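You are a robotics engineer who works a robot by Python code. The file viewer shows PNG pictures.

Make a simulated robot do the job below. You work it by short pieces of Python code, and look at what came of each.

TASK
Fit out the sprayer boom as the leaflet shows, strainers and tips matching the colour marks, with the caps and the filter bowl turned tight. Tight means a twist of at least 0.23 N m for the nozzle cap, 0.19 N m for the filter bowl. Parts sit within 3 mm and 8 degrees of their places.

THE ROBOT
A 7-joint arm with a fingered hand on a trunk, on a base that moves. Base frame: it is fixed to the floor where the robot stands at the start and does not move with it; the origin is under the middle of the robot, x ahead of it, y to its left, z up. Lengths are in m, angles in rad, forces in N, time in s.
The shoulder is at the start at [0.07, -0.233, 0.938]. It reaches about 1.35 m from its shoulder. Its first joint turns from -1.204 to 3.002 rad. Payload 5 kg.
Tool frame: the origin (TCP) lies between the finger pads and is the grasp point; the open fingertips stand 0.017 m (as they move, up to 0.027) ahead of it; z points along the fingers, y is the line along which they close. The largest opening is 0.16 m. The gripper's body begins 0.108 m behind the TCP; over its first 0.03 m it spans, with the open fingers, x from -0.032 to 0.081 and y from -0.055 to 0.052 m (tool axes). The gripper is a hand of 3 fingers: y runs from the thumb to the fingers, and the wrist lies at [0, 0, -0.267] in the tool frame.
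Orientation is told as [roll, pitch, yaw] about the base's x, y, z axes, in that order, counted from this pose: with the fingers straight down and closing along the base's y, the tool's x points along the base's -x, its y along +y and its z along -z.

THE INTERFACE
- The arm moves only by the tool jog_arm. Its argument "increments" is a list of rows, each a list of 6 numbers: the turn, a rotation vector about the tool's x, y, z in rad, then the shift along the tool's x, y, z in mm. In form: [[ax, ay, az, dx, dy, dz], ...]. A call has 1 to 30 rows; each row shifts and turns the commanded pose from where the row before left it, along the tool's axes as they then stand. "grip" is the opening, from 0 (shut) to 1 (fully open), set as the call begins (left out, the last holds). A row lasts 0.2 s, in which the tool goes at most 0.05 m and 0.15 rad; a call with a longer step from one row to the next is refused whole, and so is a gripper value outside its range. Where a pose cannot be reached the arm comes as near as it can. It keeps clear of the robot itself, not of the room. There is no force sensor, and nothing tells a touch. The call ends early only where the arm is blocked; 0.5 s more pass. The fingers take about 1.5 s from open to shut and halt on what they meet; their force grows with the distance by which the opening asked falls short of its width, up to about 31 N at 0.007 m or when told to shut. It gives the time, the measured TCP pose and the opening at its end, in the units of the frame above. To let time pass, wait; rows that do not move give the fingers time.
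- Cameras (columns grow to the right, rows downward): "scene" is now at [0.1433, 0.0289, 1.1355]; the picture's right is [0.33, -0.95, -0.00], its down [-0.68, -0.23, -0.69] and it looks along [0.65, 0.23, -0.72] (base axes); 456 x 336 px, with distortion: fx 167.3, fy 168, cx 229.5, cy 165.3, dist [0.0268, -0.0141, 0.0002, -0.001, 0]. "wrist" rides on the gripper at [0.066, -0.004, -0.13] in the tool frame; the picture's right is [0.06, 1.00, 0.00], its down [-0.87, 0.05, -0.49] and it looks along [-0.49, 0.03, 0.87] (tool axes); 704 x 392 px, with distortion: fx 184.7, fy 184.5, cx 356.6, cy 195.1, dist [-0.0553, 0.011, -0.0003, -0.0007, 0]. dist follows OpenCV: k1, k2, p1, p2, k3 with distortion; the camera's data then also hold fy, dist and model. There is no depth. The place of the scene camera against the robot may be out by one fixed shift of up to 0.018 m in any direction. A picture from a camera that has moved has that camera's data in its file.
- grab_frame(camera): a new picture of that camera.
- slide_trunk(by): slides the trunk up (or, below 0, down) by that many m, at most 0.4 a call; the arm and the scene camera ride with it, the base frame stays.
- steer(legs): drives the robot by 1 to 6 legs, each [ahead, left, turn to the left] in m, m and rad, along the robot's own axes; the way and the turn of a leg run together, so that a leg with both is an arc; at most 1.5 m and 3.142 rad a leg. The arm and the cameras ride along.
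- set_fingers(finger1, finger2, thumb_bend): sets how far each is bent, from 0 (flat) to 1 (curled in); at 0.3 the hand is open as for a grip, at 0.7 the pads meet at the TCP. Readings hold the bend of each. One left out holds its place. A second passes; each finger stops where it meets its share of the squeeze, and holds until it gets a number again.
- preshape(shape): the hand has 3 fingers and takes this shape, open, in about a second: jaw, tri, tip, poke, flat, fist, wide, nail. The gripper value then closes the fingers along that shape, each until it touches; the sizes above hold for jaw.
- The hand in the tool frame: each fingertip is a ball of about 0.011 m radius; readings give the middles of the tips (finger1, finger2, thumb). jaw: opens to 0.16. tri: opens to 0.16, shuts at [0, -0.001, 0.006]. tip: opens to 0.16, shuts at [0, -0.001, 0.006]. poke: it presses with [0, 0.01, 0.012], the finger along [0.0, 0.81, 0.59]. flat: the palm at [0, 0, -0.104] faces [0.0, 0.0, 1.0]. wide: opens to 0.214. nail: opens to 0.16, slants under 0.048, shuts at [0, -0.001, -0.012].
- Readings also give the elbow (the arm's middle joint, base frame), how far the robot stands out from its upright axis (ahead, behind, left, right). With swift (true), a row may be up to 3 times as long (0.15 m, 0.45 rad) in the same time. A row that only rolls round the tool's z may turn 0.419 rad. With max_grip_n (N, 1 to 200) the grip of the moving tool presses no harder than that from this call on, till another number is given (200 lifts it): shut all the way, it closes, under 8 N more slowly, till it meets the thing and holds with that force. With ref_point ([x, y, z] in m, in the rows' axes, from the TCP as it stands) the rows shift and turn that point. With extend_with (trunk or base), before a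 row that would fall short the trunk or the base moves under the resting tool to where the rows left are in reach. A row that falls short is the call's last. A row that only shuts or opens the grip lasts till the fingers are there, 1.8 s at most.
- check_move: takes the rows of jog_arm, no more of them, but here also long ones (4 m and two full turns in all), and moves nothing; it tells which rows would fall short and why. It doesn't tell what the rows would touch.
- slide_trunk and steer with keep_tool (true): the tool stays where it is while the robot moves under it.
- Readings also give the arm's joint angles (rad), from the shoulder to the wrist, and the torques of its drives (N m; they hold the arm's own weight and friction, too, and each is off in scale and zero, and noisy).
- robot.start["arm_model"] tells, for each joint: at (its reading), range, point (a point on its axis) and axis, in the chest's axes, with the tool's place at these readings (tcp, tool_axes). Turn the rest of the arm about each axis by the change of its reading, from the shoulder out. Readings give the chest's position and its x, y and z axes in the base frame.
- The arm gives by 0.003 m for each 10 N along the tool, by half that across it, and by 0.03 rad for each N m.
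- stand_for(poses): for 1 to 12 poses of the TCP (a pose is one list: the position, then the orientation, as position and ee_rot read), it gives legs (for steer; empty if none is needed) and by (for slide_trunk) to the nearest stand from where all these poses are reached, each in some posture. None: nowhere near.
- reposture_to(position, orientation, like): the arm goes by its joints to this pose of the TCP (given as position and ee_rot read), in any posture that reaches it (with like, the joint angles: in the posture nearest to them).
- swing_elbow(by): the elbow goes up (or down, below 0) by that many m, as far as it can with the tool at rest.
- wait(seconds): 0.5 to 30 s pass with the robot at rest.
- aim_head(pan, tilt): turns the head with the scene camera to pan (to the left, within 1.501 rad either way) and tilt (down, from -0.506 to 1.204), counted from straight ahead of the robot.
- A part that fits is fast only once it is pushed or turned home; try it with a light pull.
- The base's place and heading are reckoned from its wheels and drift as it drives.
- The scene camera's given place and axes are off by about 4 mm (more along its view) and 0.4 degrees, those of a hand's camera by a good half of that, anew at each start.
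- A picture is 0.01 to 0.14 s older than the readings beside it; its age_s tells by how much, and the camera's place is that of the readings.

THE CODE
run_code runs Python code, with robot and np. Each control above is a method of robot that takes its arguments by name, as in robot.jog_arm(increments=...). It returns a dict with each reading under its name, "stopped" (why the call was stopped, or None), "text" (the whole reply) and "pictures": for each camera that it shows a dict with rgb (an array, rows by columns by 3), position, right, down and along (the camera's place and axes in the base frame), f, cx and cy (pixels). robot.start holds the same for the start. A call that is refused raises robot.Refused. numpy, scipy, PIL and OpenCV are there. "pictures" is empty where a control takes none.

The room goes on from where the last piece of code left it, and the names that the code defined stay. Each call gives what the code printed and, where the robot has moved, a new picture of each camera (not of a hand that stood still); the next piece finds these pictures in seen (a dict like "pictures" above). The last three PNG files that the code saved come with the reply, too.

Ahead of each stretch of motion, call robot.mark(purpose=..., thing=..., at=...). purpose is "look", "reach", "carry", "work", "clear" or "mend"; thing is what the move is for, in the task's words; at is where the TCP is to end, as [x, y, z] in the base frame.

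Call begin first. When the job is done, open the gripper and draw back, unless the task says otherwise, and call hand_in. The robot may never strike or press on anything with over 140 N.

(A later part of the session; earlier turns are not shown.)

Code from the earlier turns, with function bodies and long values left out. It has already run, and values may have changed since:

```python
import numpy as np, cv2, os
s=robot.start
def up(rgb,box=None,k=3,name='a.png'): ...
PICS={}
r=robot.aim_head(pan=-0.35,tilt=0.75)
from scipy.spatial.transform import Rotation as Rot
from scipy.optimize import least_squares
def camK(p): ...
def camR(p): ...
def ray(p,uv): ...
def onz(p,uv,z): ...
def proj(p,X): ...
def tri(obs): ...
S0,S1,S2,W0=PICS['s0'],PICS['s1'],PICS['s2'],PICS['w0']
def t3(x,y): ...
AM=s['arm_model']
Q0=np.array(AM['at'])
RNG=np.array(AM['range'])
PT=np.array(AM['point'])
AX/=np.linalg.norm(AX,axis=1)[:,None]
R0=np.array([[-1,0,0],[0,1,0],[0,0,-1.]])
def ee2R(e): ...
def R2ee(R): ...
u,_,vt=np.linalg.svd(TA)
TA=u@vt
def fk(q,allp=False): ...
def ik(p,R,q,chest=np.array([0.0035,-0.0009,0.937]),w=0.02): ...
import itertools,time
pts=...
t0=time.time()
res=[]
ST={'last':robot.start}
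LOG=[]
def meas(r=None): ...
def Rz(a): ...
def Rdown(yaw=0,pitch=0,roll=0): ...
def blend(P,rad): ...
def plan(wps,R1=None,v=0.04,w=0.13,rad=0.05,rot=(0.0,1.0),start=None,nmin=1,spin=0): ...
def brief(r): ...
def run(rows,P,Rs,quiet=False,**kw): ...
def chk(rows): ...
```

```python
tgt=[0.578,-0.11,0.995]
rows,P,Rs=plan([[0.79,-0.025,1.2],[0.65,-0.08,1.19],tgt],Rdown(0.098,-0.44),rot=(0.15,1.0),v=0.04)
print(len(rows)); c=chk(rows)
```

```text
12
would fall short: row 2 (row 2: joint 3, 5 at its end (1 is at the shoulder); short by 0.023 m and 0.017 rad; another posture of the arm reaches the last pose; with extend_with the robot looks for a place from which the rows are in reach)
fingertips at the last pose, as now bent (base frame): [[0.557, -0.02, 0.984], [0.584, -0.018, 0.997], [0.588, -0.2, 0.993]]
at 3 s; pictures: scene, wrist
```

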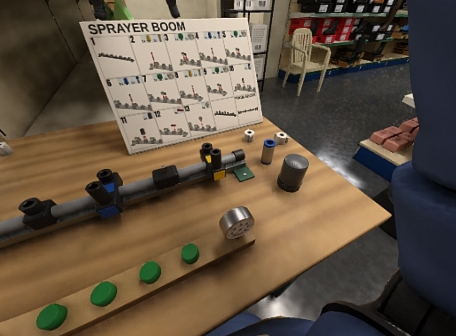

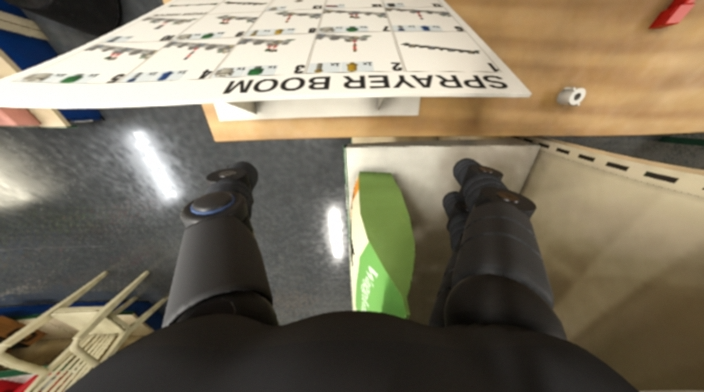

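```python
for rot in [(0,0.5),(0,0.3)]:
    rows,P,Rs=plan([[0.79,-0.025,1.18],[0.65,-0.08,1.175],tgt],Rdown(0.098,-0.44),rot=rot,v=0.04)
    print(len(rows)); c=chk(rows); print(P)
```

```text
12
every row is in reach
fingertips at the last pose, as now bent (base frame): [[0.557, -0.021, 0.984], [0.584, -0.018, 0.997], [0.588, -0.201, 0.993]]
[[ 0.8017 -0.0188  1.1298]
 [ 0.7988 -0.0203  1.142 ]
 [ 0.7846 -0.0267  1.1677]
 [ 0.753  -0.0395  1.1782]
 [ 0.7194 -0.0528  1.1775]
 [ 0.6858 -0.066   1.1755]
 [ 0.6549 -0.0782  1.1622]
 [ 0.634  -0.0867  1.1343]
 [ 0.6205 -0.0923  1.1012]
 [ 0.6072 -0.0978  1.068 ]
 [ 0.5939 -0.1034  1.0348]
 [ 0.5826 -0.1081  1.0066]
 [ 0.578  -0.11    0.995 ]]
14
every row is in reach
fingertips at the last pose, as now bent (base frame): [[0.557, -0.021, 0.984], [0.584, -0.018, 0.997], [0.588, -0.2, 0.993]]
[[ 0.8017 -0.0188  1.1298]
 [ 0.7993 -0.0201  1.1401]
 [ 0.7893 -0.0247  1.163 ]
 [ 0.7649 -0.0348  1.1767]
 [ 0.7367 -0.0459  1.1781]
 [ 0.7085 -0.057   1.1771]
 [ 0.6804 -0.0681  1.1746]
 [ 0.6549 -0.0782  1.1622]
 [ 0.6365 -0.0856  1.1395]
 [ 0.6248 -0.0905  1.112 ]
 [ 0.6136 -0.0951  1.0841]
 [ 0.6025 -0.0998  1.0563]
 [ 0.5914 -0.1044  1.0284]
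 [ 0.5819 -0.1084  1.0047]
 [ 0.578  -0.11    0.995 ]]
at 3 s; pictures: scene, wrist
```

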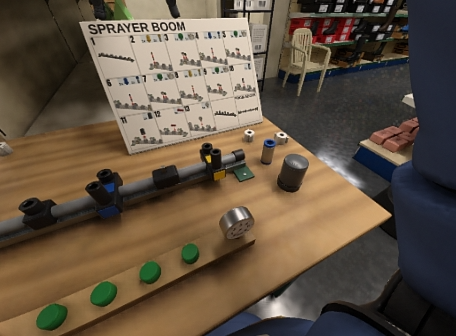

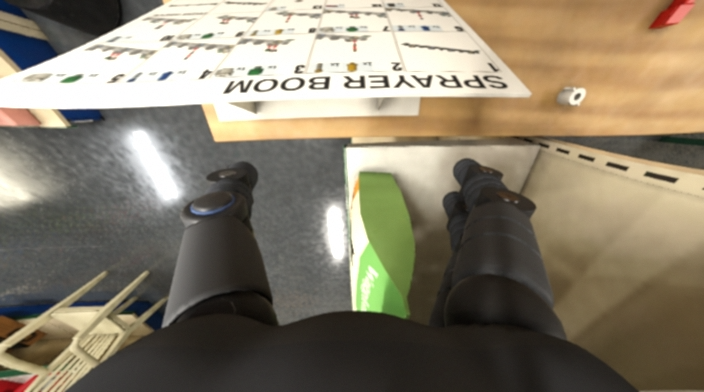

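```python
rows,P,Rs=plan([[0.79,-0.025,1.18],[0.65,-0.08,1.175],tgt],Rdown(0.098,-0.44),rot=(0,0.5),v=0.04)
robot.mark(purpose="look",thing="leaflet",at=tgt)
r=run(rows,P,Rs)
print(r['pictures'].keys())
def snap(name,cam='wrist',n=1):
    ps=[robot.grab_frame(camera=cam) for _ in range(n)]
    p=dict(ps[-1]['pictures'][cam]); 
    p['rgb']=np.clip(np.mean([x['pictures'][cam]['rgb'].astype(float) for x in ps],0)+0.5,0,255).astype(np.uint8)
    p['r']={k:v for k,v in ST['last'].items() if k!='pictures'}
    PICS[name]=p; return p
p=snap('leaf',n=4)
up(p['rgb'][::-1,::-1].copy(),(130,20,580,392),3.2,'a1.png')
```

```text
t 6.7 pos [ 0.5763 -0.1083  0.9955] rot [0.004, -0.44, 0.1] w 0.16 | meas-cmd mm [-1.7  1.7  0.5] mrad [4. 0. 4.] stopped None
   q [2.735, 0.613, -1.976, 2.29, -1.162, 0.456, 1.571] tau [21.88, -9.6, 8.3, -12.94, -0.28, -0.89, -0.45]
dict_keys([])
at 7 s; pictures: scene, wrist, a1.png
```

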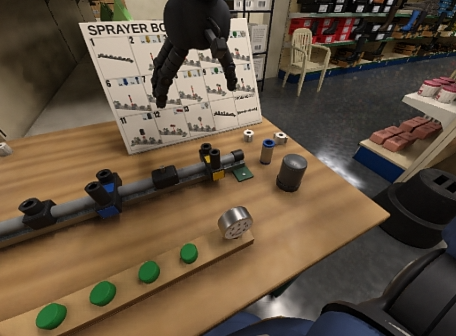

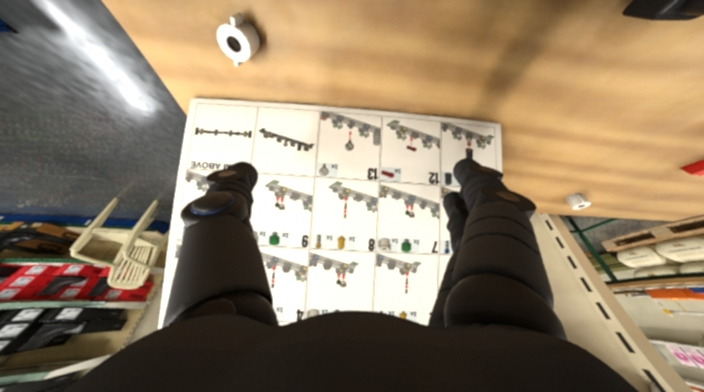

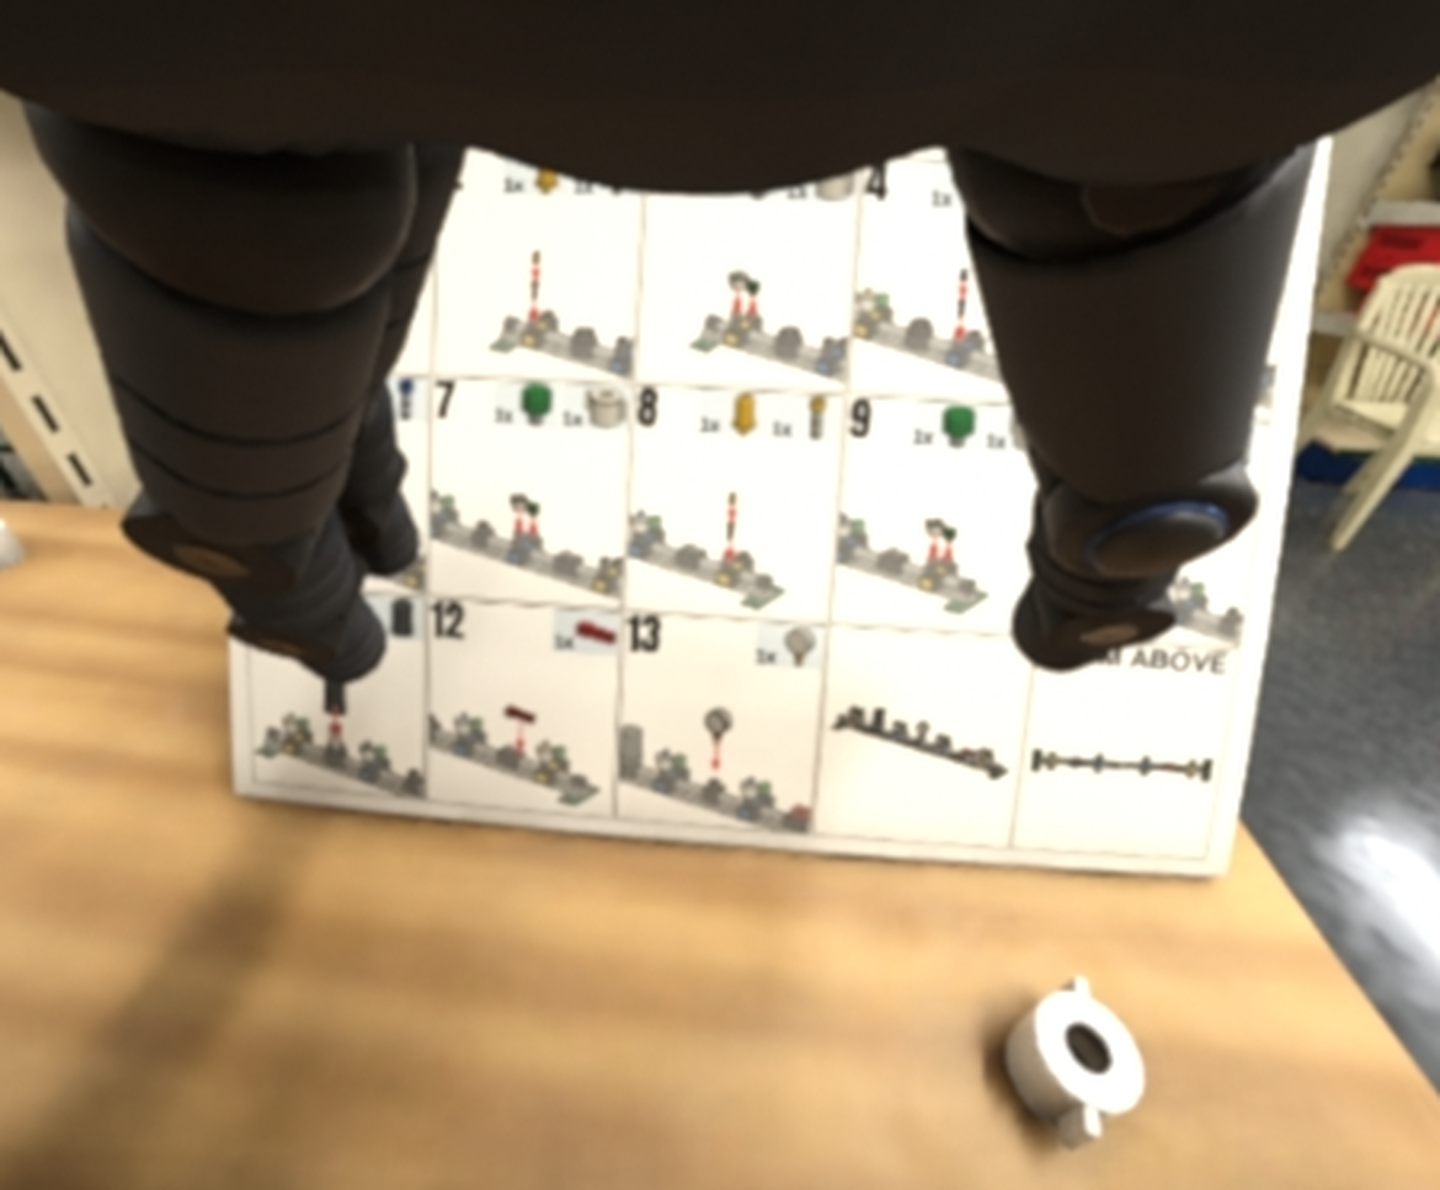

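```python
p=snap('leaf',n=8)
fl=p['rgb'][::-1,::-1].copy()
def sharp(a,s=1.2,k=1.2):
    a=a.astype(float); return np.clip(a+k*(a-cv2.GaussianBlur(a,(0,0),s)),0,255).astype(np.uint8)
up(sharp(fl),(255,205,390,285),11,'a1.png')
up(sharp(fl),(380,220,515,280),11,'a2.png')
up(sharp(fl),(260,85,450,215),7.5,'a3.png')
def F(x,y): return (703-((x+.5)/3.2-.5+130),391-((y+.5)/3.2-.5+20))
print('BL',tri([(p,F(237,793)),(S2,t3(390,463)),(S0,t3(768,386)),(S1,t3(1083,430))]))
print('BR',tri([(p,F(1227,874)),(S0,t3(1270,452)),(S2,t3(789,366))]))
print('capA',tri([(p,F(1088,1047)),(S0,t3(1191,469)),(S2,t3(747,397))]))
print('8',tri([(p,F(647,408)),(S0,t3(1015,197)),(S2,t3(529,228))]))
```

```text
BL (array([0.5792, 0.0964, 0.8451]), [array([-0. , -2.2]), array([ 1.4, -0.8]), array([-0.1, -0.6]), array([-1.7, -0.8])])
BR (array([ 0.6196, -0.3362,  0.8424]), [array([ 0.1, -0.4]), array([-1.2,  0.4]), array([ 0.4, -0.6])])
capA (array([ 0.5391, -0.2411,  0.8659]), [array([-0.7, -0.6]), array([-1.,  0.]), array([ 0.3, -0.3])])
8 (array([ 0.6834, -0.0726,  0.9994]), [array([ 0.2, -1. ]), array([-0.7, -0.1]), array([ 0.6, -0.6])])
at 7 s; pictures: a1.png, a2.png, a3.png
```

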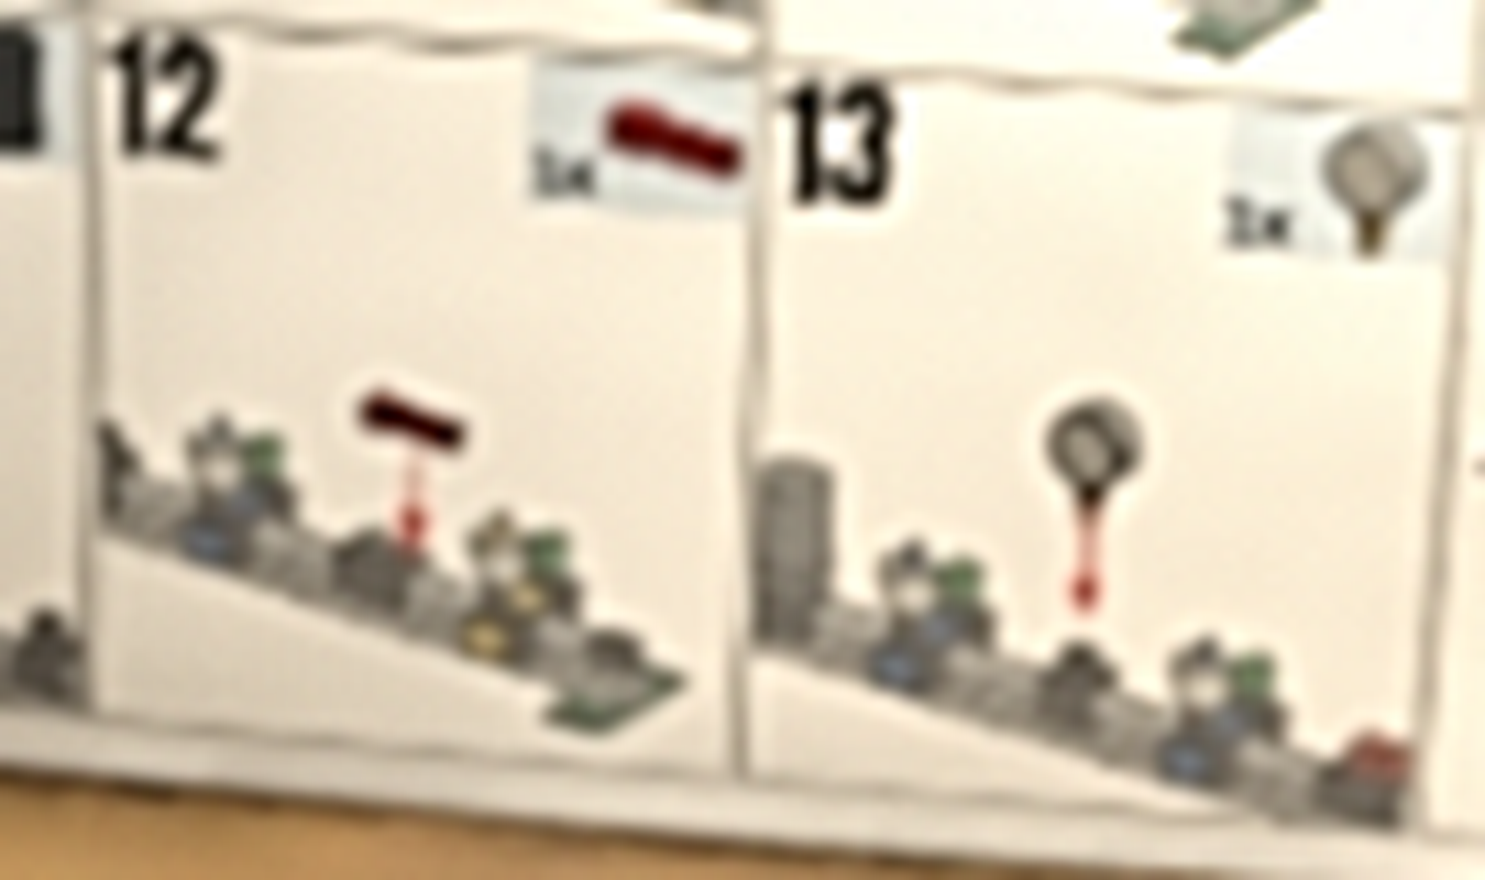

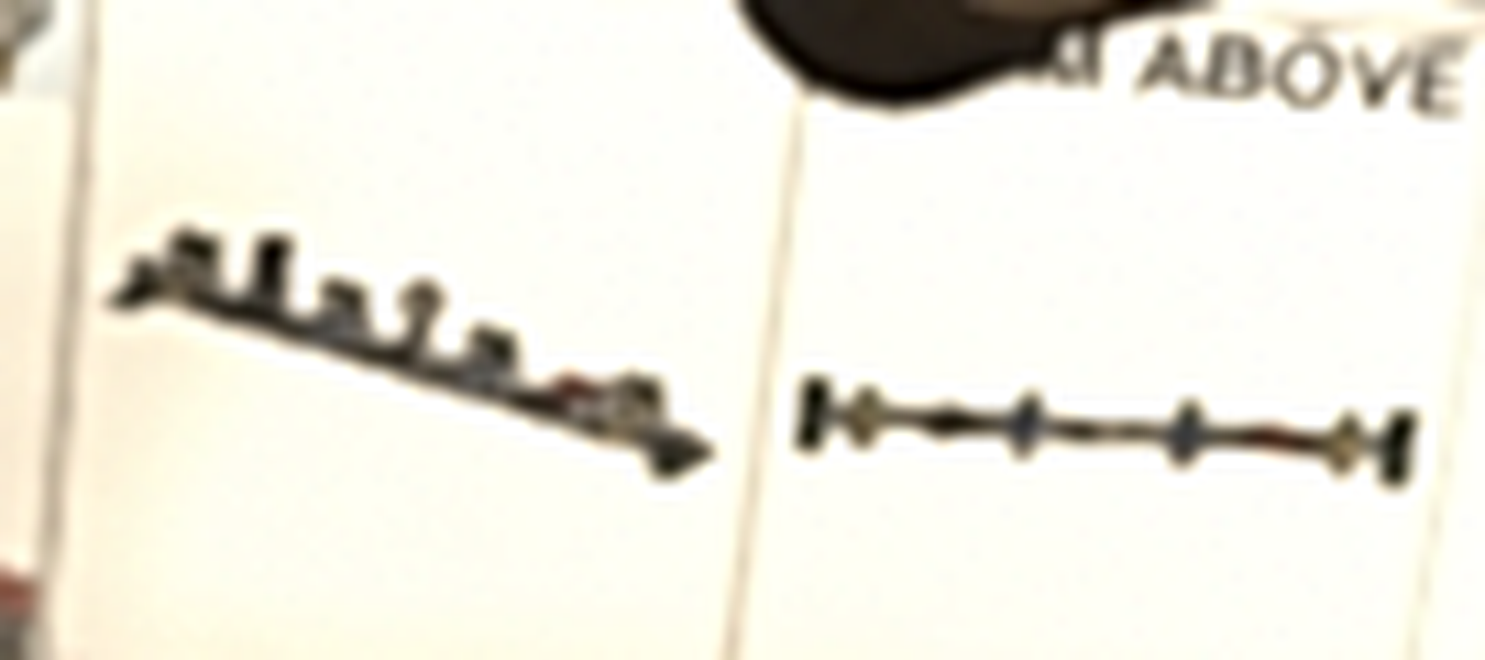

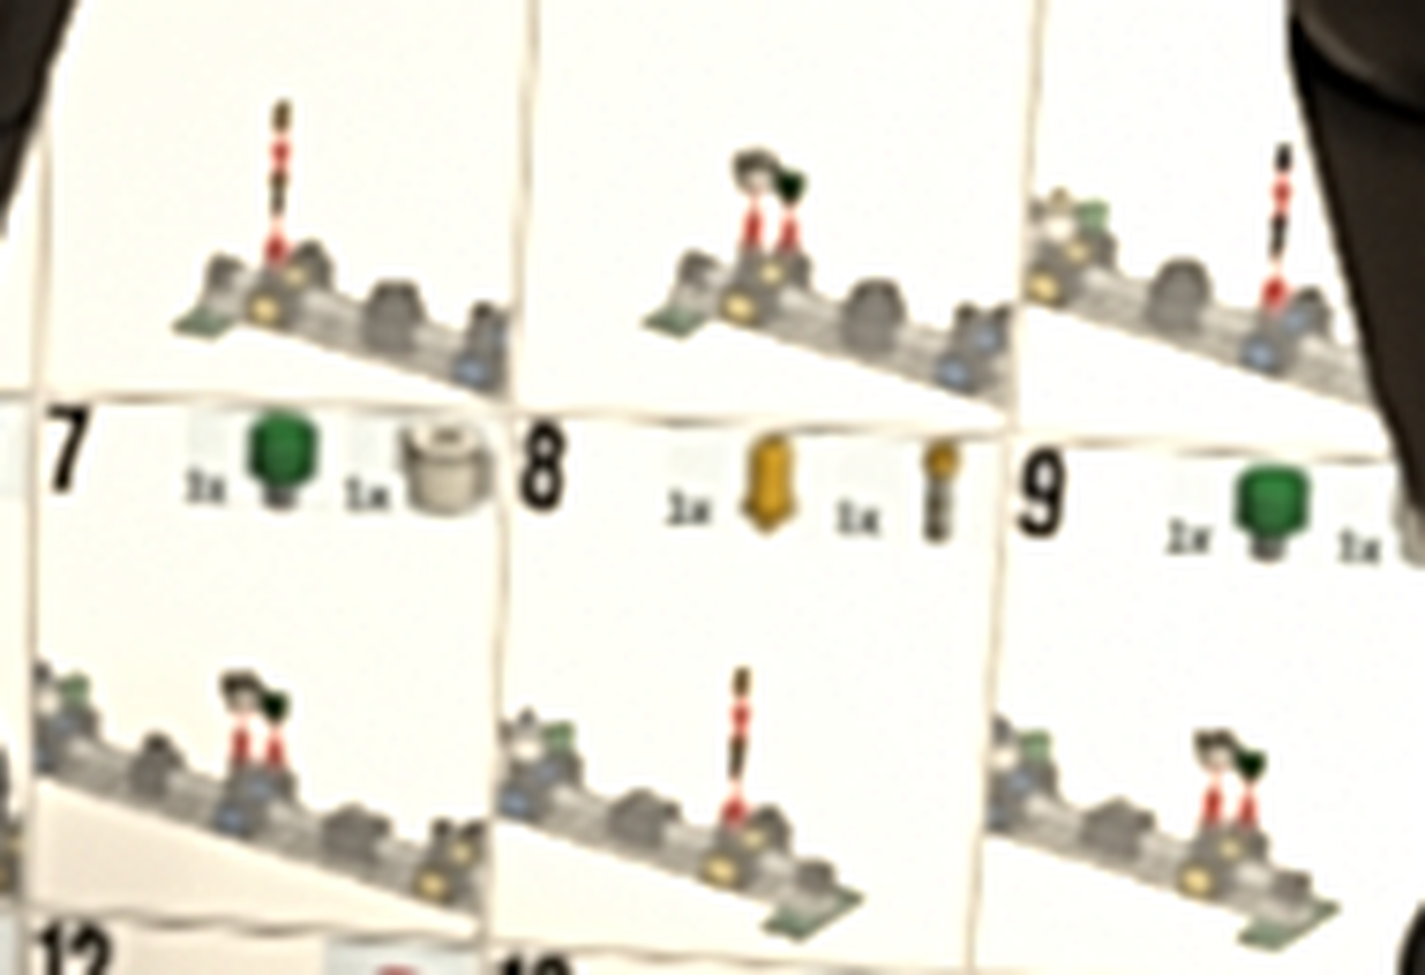

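```python
p=snap('leafS','scene',n=4)
ptsA={'strY0':(0.2,0.59,0.88),'strB0':(0.195,0.65,0.88),'strB0h':(0.195,0.65,0.98),'g2':(0.24,0.095,0.87),'capC':(0.52,0.42,0.86),'capD':(0.71,0.42,0.86),'capDh':(0.71,0.42,0.96),'n1':(0.34,0.5,0.94),'n1h':(0.34,0.5,1.03)}
ptsB={'strY':(0.207,0.5,0.88),'strYh':(0.207,0.5,0.98),'g4':(0.25,-0.013,0.87),'gauge':(0.255,-0.09,0.9),'bowl':(0.33,-0.25,0.9),'bowlh':(0.33,-0.25,1.0),'capB':(0.48,-0.31,0.86),'lever':(0.57,0.51,0.86),'n4':(0.386,-0.094,0.95),'filth':(0.37,0.39,1.08)}
def search(pts,DX,DY,DZ,H=[0]):
    res=[]
    for dx,dy,dz,h in itertools.product(DX,DY,DZ,H):
        Rh=Rot.from_euler('z',h).as_matrix(); ms={}
        for k,p in pts.items():
            q,e=ik(Rh.T@(np.array(p)-[dx,dy,dz]),Rh.T@R0,np.array([2.5,0.3,-1.9,2,-1.1,0.7,1.7]))
            m=np.minimum(q-RNG[:,0],RNG[:,1]-q)[:6].min()
            ms[k]=float(m if e<0.01 else -e)
        kk=sorted(ms,key=ms.get)
        res.append((round(min(ms.values()),2),dx,dy,dz,h,[(k,round(ms[k],2)) for k in kk[:4]]))
    for r_ in sorted(res,reverse=True)[:8]: print(r_)
search(ptsA,[-0.12,-0.16,-0.2,-0.24],[0.22,0.27,0.32],[-0.08,0,0.08])
print()
search(ptsB,[-0.14,-0.18,-0.22,-0.26],[0.04,0.09,0.14],[-0.08,0,0.08])
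```

```text
(0.04, -0.24, 0.32, 0.08, 0, [('g2', 0.04), ('capDh', 0.06), ('strB0', 0.21), ('capD', 0.23)])
(0.03, -0.2, 0.32, 0, 0, [('g2', 0.03), ('capDh', 0.05), ('capD', 0.23), ('strB0', 0.24)])
(0.02, -0.12, 0.22, -0.08, 0, [('g2', 0.02), ('capDh', 0.06), ('strB0', 0.09), ('strB0h', 0.12)])
(0.0, -0.16, 0.32, -0.08, 0, [('capDh', 0.0), ('g2', 0.05), ('n1h', 0.21), ('capD', 0.22)])
(0.0, -0.16, 0.27, -0.08, 0, [('capDh', 0.0), ('g2', 0.06), ('strB0', 0.18), ('capD', 0.19)])
(0.0, -0.2, 0.27, 0, 0, [('capDh', 0.0), ('g2', 0.04), ('strB0', 0.15), ('strB0h', 0.18)])
(0.0, -0.24, 0.27, 0.08, 0, [('capDh', 0.0), ('g2', 0.05), ('strB0', 0.12), ('strB0h', 0.16)])
(-0.02, -0.12, 0.27, -0.08, 0, [('g2', -0.02), ('capDh', 0.1), ('strB0', 0.18), ('n1h', 0.2)])

(0.0, -0.22, 0.14, 0.08, 0, [('lever', 0.0), ('bowlh', 0.01), ('bowl', 0.04), ('g4', 0.04)])
(-0.08, -0.22, 0.14, 0, 0, [('lever', -0.08), ('bowlh', 0.0), ('bowl', 0.01), ('capB', 0.08)])
(-0.13, -0.18, 0.09, 0.08, 0, [('lever', -0.13), ('gauge', -0.08), ('g4', -0.05), ('bowlh', 0.03)])
(-0.13, -0.26, 0.14, 0.08, 0, [('lever', -0.13), ('bowlh', 0.04), ('bowl', 0.07), ('g4', 0.12)])
(-0.15, -0.14, 0.09, 0, 0, [('bowlh', -0.15), ('lever', -0.09), ('g4', -0.07), ('gauge', -0.06)])
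(-0.15, -0.18, 0.14, 0.08, 0, [('g4', -0.15), ('gauge', -0.1), ('bowlh', 0.0), ('bowl', 0.0)])
(-0.2, -0.18, 0.09, 0, 0, [('lever', -0.2), ('bowlh', 0.01), ('bowl', 0.03), ('g4', 0.05)])
(-0.22, -0.18, 0.14, 0, 0, [('bowlh', -0.22), ('bowl', 0.0), ('lever', 0.01), ('g4', 0.02)])
at 7 s; pictures: none, as the robot has not moved
```

```python
robot.mark(purpose="reach",thing="yellow strainer",at=[0.32,0.30,1.04])
rows,P,Rs=plan([[0.50,0.02,1.04]],Rdown(0.09,0))
r=run(rows,P,Rs)
p=snap('m0',n=4); p=snap('m0S','scene',n=4)
def after_base(r,before):
    # carry the commanded pose along with the base
    ST['last']=r; p1,R1=meas(r); (p0,R0_),(pc,Rc)=before
    D=R1@R0_.T; ST['cmd']=(p1+D@(pc-p0),D@Rc); print(r['robot x, y, heading'],r['chest position']); brief(r)
b=(meas(),ST['cmd'])
r=robot.steer(legs=[[-0.18,0.28,0]]); after_base(r,b)
r=robot.aim_head(pan=0.25,tilt=0.65); ST['last']=r; brief(r)
p=snap('m1',n=4); snap('m1S','scene',n=4)
def flip(p): return p['rgb'][::-1,::-1].copy()
up(flip(PICS['m0']),None,2,'a1.png'); up(flip(PICS['m1']),None,2,'a2.png')
```

```text
t 8.4 pos [0.4992 0.0221 1.0414] rot [0.001, -0.005, 0.095] w 0.16 | meas-cmd mm [-0.8  2.1  1.4] mrad [ 1. -5.  5.] stopped None
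   q [2.693, 0.358, -1.868, 2.019, -1.185, 0.986, 1.607] tau [24.45, 1.94, 8.13, -13.54, -0.1, -0.12, -0.43]
[-0.1782, 0.2841, -0.008] [-0.1773, 0.2819, 0.9373]
t 10.9 pos [0.3184 0.3028 1.0441] rot [0.004, -0.003, 0.088] w 0.16 | meas-cmd mm [-0.8  2.1  1.4] mrad [ 1. -5.  5.] stopped None
   q [2.695, 0.36, -1.866, 2.019, -1.185, 0.986, 1.607] tau [24.19, 2.28, 7.29, -13.55, -0.16, -0.23, -0.52]
t 12.3 pos [0.3199 0.3007 1.0424] rot [0.004, -0.003, 0.088] w 0.16 | meas-cmd mm [ 0.7  0.  -0.3] mrad [ 1. -5.  5.] stopped None
   q [2.693, 0.36, -1.866, 2.019, -1.185, 0.986, 1.607] tau [24.6, 2.48, 7.59, -13.53, -0.2, -0.17, -0.47]
at 12 s; pictures: scene, wrist, a1.png, a2.png
```

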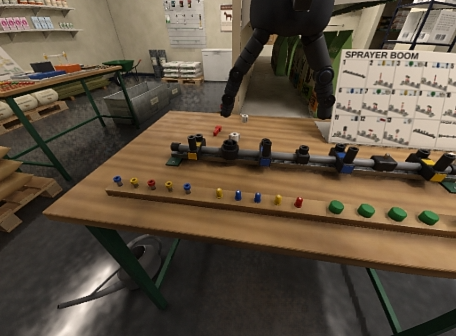

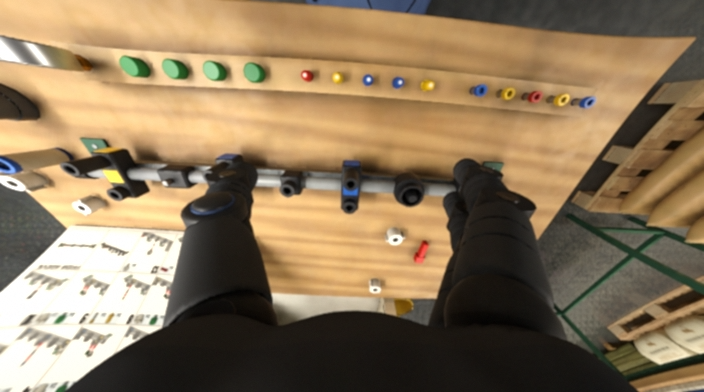

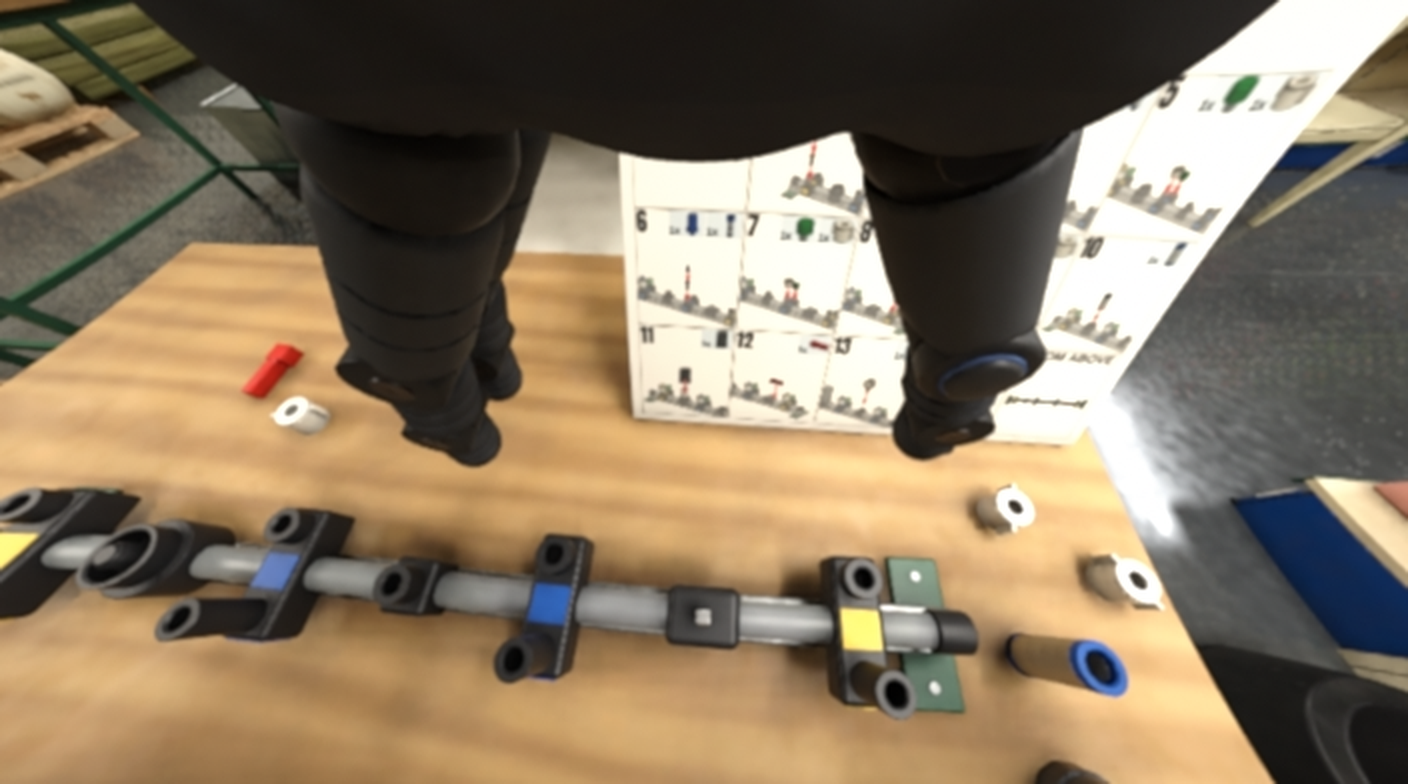

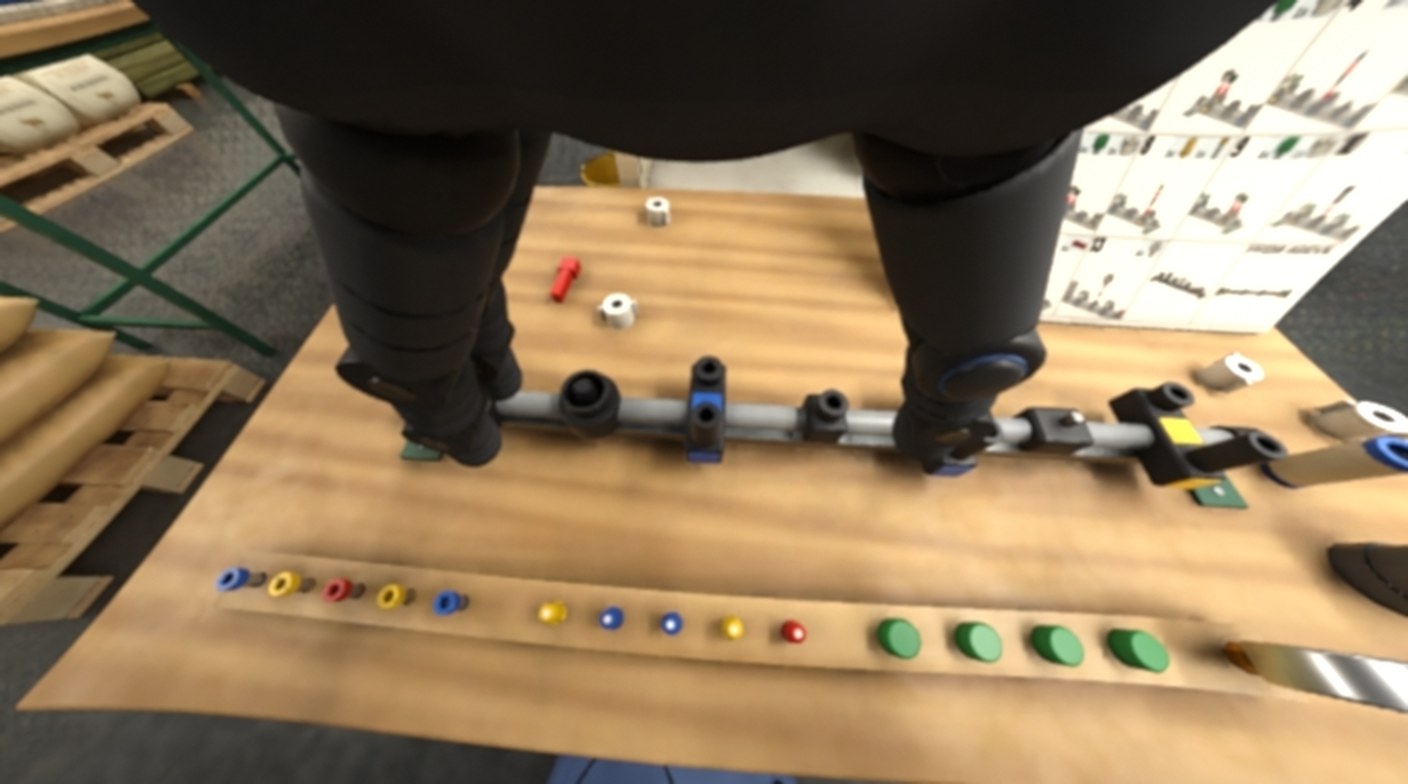

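```python
g=robot.grab_frame(camera='wrist'); print(g['text'][:700]); 
def F2(x,y): return (703-((x+.5)/2-.5),391-((y+.5)/2-.5))
M0,M1,M1S=PICS['m0'],PICS['m1'],PICS['m1S']
print('n2f',tri([(M0,F2(177,620)),(M1,F2(706,414))]))
print('n2b',tri([(M0,F2(283,525)),(M1,F2(708,368))]))
print('n4f',tri([(M0,F2(895,695)),(M1,F2(1267,446))]))
print('n4b',tri([(M0,F2(861,578)),(M1,F2(1177,395))]))
print('screw',tri([(M0,F2(935,688)),(M1,F2(1221,493))]))
print('capC',tri([(M0,F2(291,412)),(M1,F2(617,303))]))
for k,uv in [('sB0',(232,579)),('sY0',(283,584)),('sR',(335,590)),('sY1',(390,596)),('sB1',(446,602))]:
    print(k,onz(M1,F2(*uv),0.89),onz(M1,F2(*uv),0.88))
up(M1S['rgb'],(90,100,330,230),6,'a1.png')
up(sharp(flip(M1)),(100,270,420,335),4.6,'a2.png')
```

```text
taken
n2f (array([0.3696, 0.3007, 0.9364]), [array([-0. , -0.1]), array([0. , 0.1])])
n2b (array([0.4256, 0.3056, 0.9106]), [array([0., 0.]), array([-0., -0.])])
n4f (array([ 0.4014, -0.0981,  0.9376]), [array([-0.8, -1.3]), array([1.3, 0.6])])
n4b (array([ 0.4571, -0.0929,  0.9132]), [array([-0.7, -1.2]), array([1. , 0.7])])
screw (array([ 0.3983, -0.1658,  0.8545]), [array([-1. , -1.3]), array([1.4, 0.7])])
capC (array([0.5193, 0.416 , 0.8725]), [array([0.4, 0.7]), array([-0.2, -0.6])])
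sB0 [0.2093 0.625  0.89  ] [0.2077 0.6368 0.88  ]
sY0 [0.2127 0.5846 0.89  ] [0.2113 0.595  0.88  ]
sR [0.216  0.5436 0.89  ] [0.2147 0.5526 0.88  ]
sY1 [0.2197 0.5016 0.89  ] [0.2185 0.509  0.88  ]
sB1 [0.2233 0.4601 0.89  ] [0.2223 0.466  0.88  ]
at 12 s; pictures: a1.png, a2.png
```

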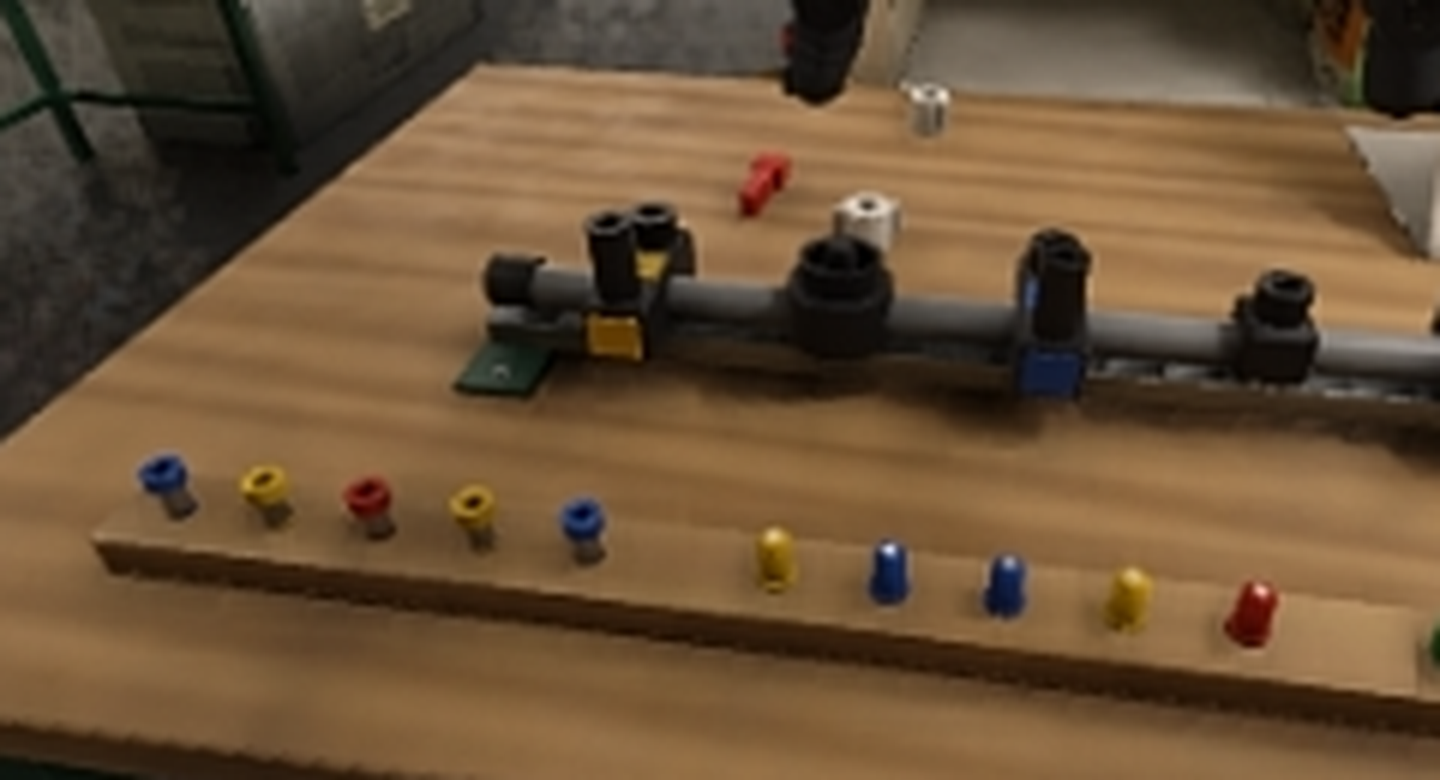

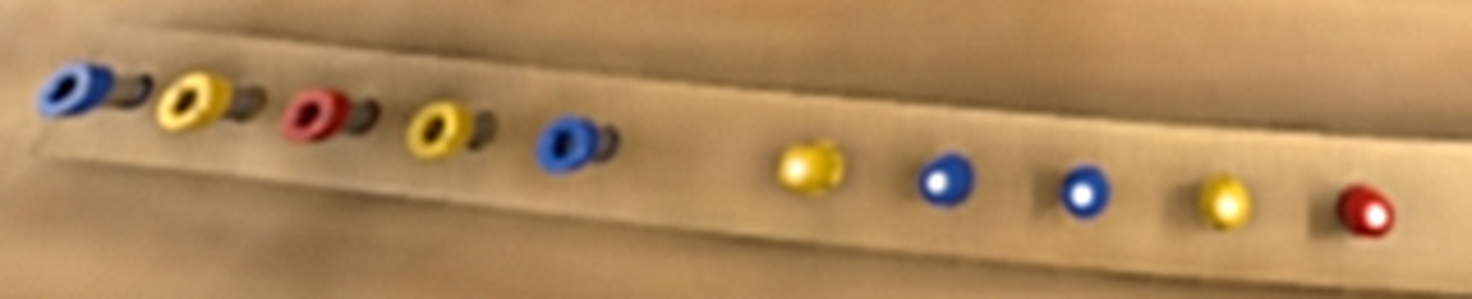

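```python
YAW=0.085
ST['cmd']=(np.array([0.3217,0.2995,1.0405]),Rdown(0.081))
tgt=[0.212,0.585,0.945]
robot.mark(purpose="reach",thing="yellow strainer",at=tgt)
rows,P,Rs=plan([[0.23,0.55,1.0],tgt],Rdown(YAW+np.pi/2),rot=(0,0.92),w=0.145)
print(len(rows)); c=chk(rows)
if 'every row' in c['text']:
    r=run(rows,P,Rs,grip=0.3)
    print(r['fingertips'],r['bend'])
    p=snap('h1',n=6); snap('h1S','scene',n=4); print(p['position'],p['age_s'])
    up(sharp(p['rgb']),(200,60,520,280),4.5,'a1.png')
```

```text
14
every row is in reach
fingertips at the last pose, as now bent (base frame): [[0.119, 0.564, 0.941], [0.116, 0.594, 0.941], [0.299, 0.595, 0.943]]
t 15.6 pos [0.2086 0.5862 0.9484] rot [-0.003, -0.004, 1.661] w 0.0466 | meas-cmd mm [-3.4  1.2  3.4] mrad [ 4. -3.  5.] stopped None
   q [2.669, -0.099, -1.737, 1.895, -0.787, 0.901, 0.621] tau [21.47, 23.39, 6.72, -13.35, -0.1, -0.21, -0.41]
[[0.0148, 0.0353, 0.0056], [-0.0149, 0.035, 0.006], [-0.0001, -0.0361, 0.0053]] [0.58, 0.58, 0.58]
[0.2197 0.5214 1.0788] 0.024
at 16 s; pictures: scene, wrist, a1.png
```

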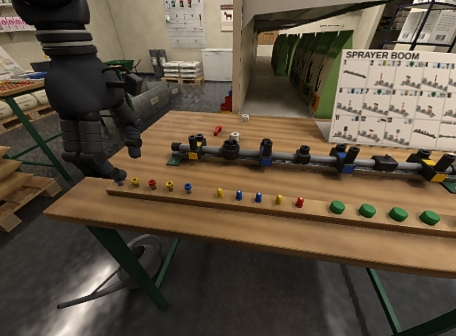

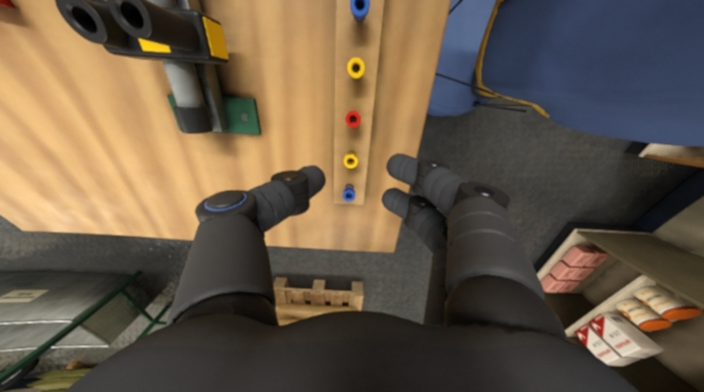

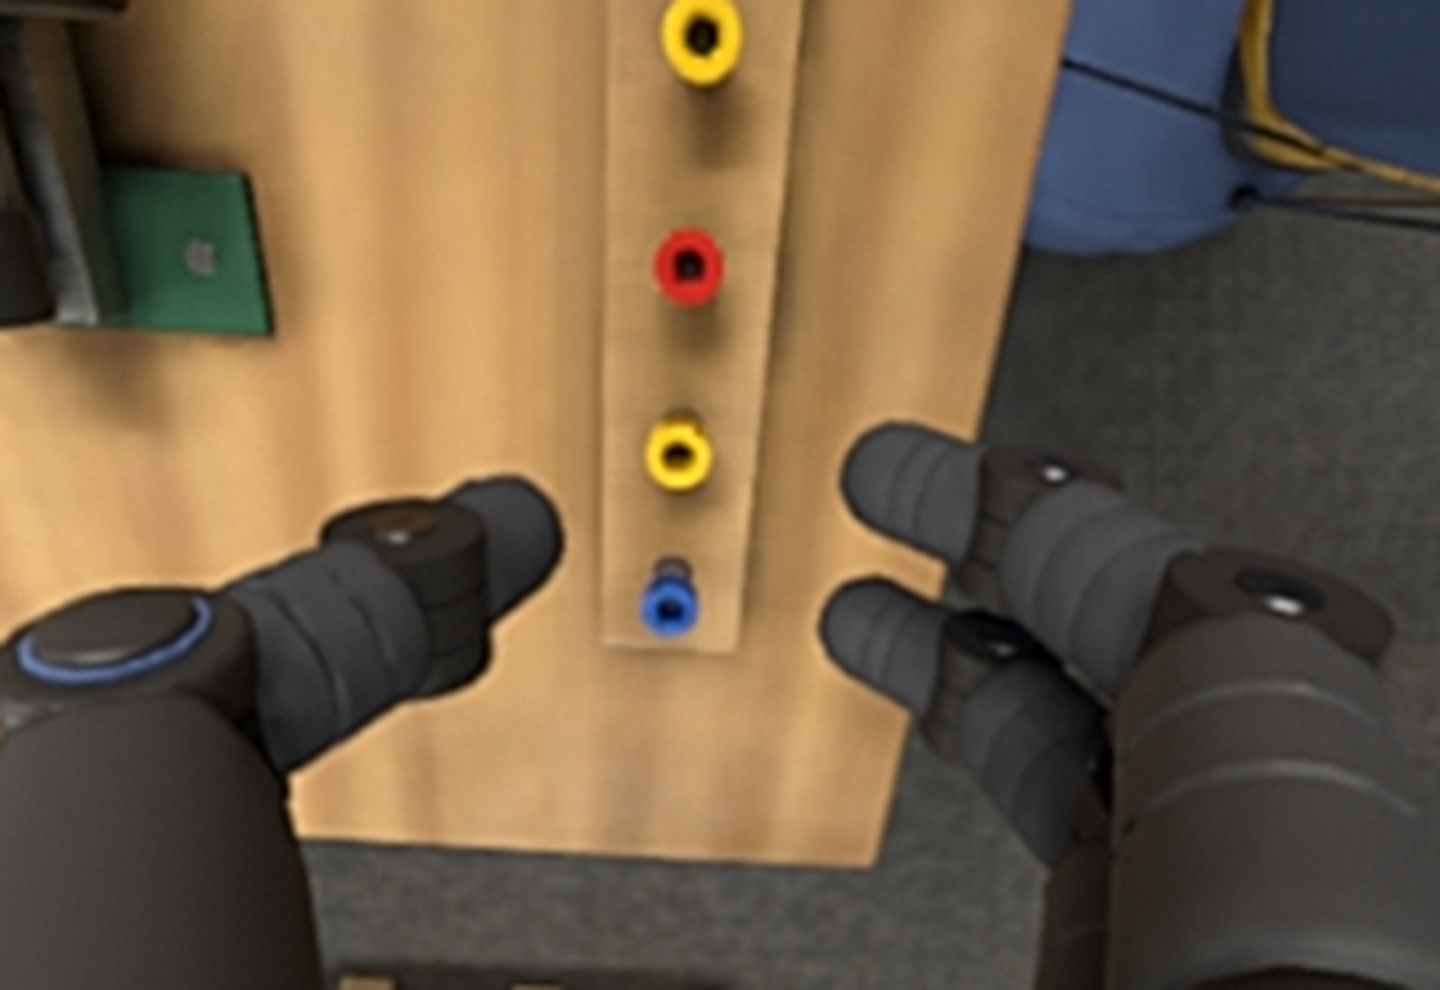

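```python
PICS['w0']['r']={k:v for k,v in s.items() if k!='pictures'}
for k in ['w0','leaf','m0','m1','h1']:
    p=PICS[k]; t,R=meas(p['r'])
    print(k,R.T@(p['position']-t),Rot.from_matrix(R.T@camR(p)).as_rotvec(), 'fk-meas',(np.array(p['r']['chest axes']).T@fk(np.array(p['r']['joint angles']))[0]+p['r']['chest position']-t))
print(seen['wrist']['position'],seen['wrist']['age_s'])
g=robot.grab_frame(camera='wrist'); print(g.keys(), g['pictures']['wrist']['position'])
H1=PICS['h1']
def Z(x,y,x0,y0,k): return ((x+.5)/k-.5+x0,(y+.5)/k-.5+y0)
for k,a,b in [('sB0',(68,89),(669,608)),('sY0',(184,102),(678,455)),('sR',(309,114),(688,266)),('sY1',(434,129),(702,36))]:
    u=Z(*a,100,270,4.6); u=(703-u[0],391-u[1])
    print(k,tri([(M1,u),(H1,Z(*b,200,60,4.5))]))
t,R=meas(H1['r'])
tips=np.array(H1['r']['fingertips'])@R.T+t
print([((u-[200,60])+.5)*4.5 for u in proj(H1,tips)])
up(g['pictures']['wrist']['rgb'],(260,90,460,240),6,'a1.png')
up(H1['rgb'],(40,0,280,150),6,'a2.png')
```

```text
w0 [ 0.0667 -0.0039 -0.1316] [-0.4137 -0.3866  1.4696] fk-meas [-0.006   0.0023  0.0049]
leaf [ 0.0639 -0.0043 -0.1283] [-0.4132 -0.3893  1.4717] fk-meas [-0.0017  0.0008  0.0021]
m0 [ 0.0677 -0.0041 -0.1299] [-0.409  -0.3852  1.4744] fk-meas [-0.0054 -0.0014  0.0021]
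m1 [ 0.0674 -0.0029 -0.1301] [-0.4133 -0.3883  1.4751] fk-meas [-0.0052  0.0012  0.0022]
h1 [ 0.065  -0.0056 -0.1306] [-0.4093 -0.3887  1.4727] fk-meas [-0.0026  0.0013  0.0003]
[0.2197 0.5214 1.0788] 0.024
dict_keys(['stopped', 'text', 'taken', 'pictures']) [0.2197 0.5214 1.0788]
sB0 (array([0.2118, 0.6281, 0.8899]), [array([-0.9,  2. ]), array([ 2.2, -0.2])])
sY0 (array([0.215 , 0.586 , 0.8916]), [array([-0.8,  2. ]), array([ 2.5, -0.1])])
sR (array([0.2188, 0.5444, 0.8908]), [array([-0.7,  1.9]), array([ 2.5, -0.1])])
sY1 (array([0.222 , 0.5028, 0.8905]), [array([-0.6,  1.9]), array([ 2.8, -0. ])])
[array([924.9578, 490.0172]), array([893.9558, 634.0408]), array([517.945 , 544.7062])]
at 16 s; pictures: a1.png, a2.png
```

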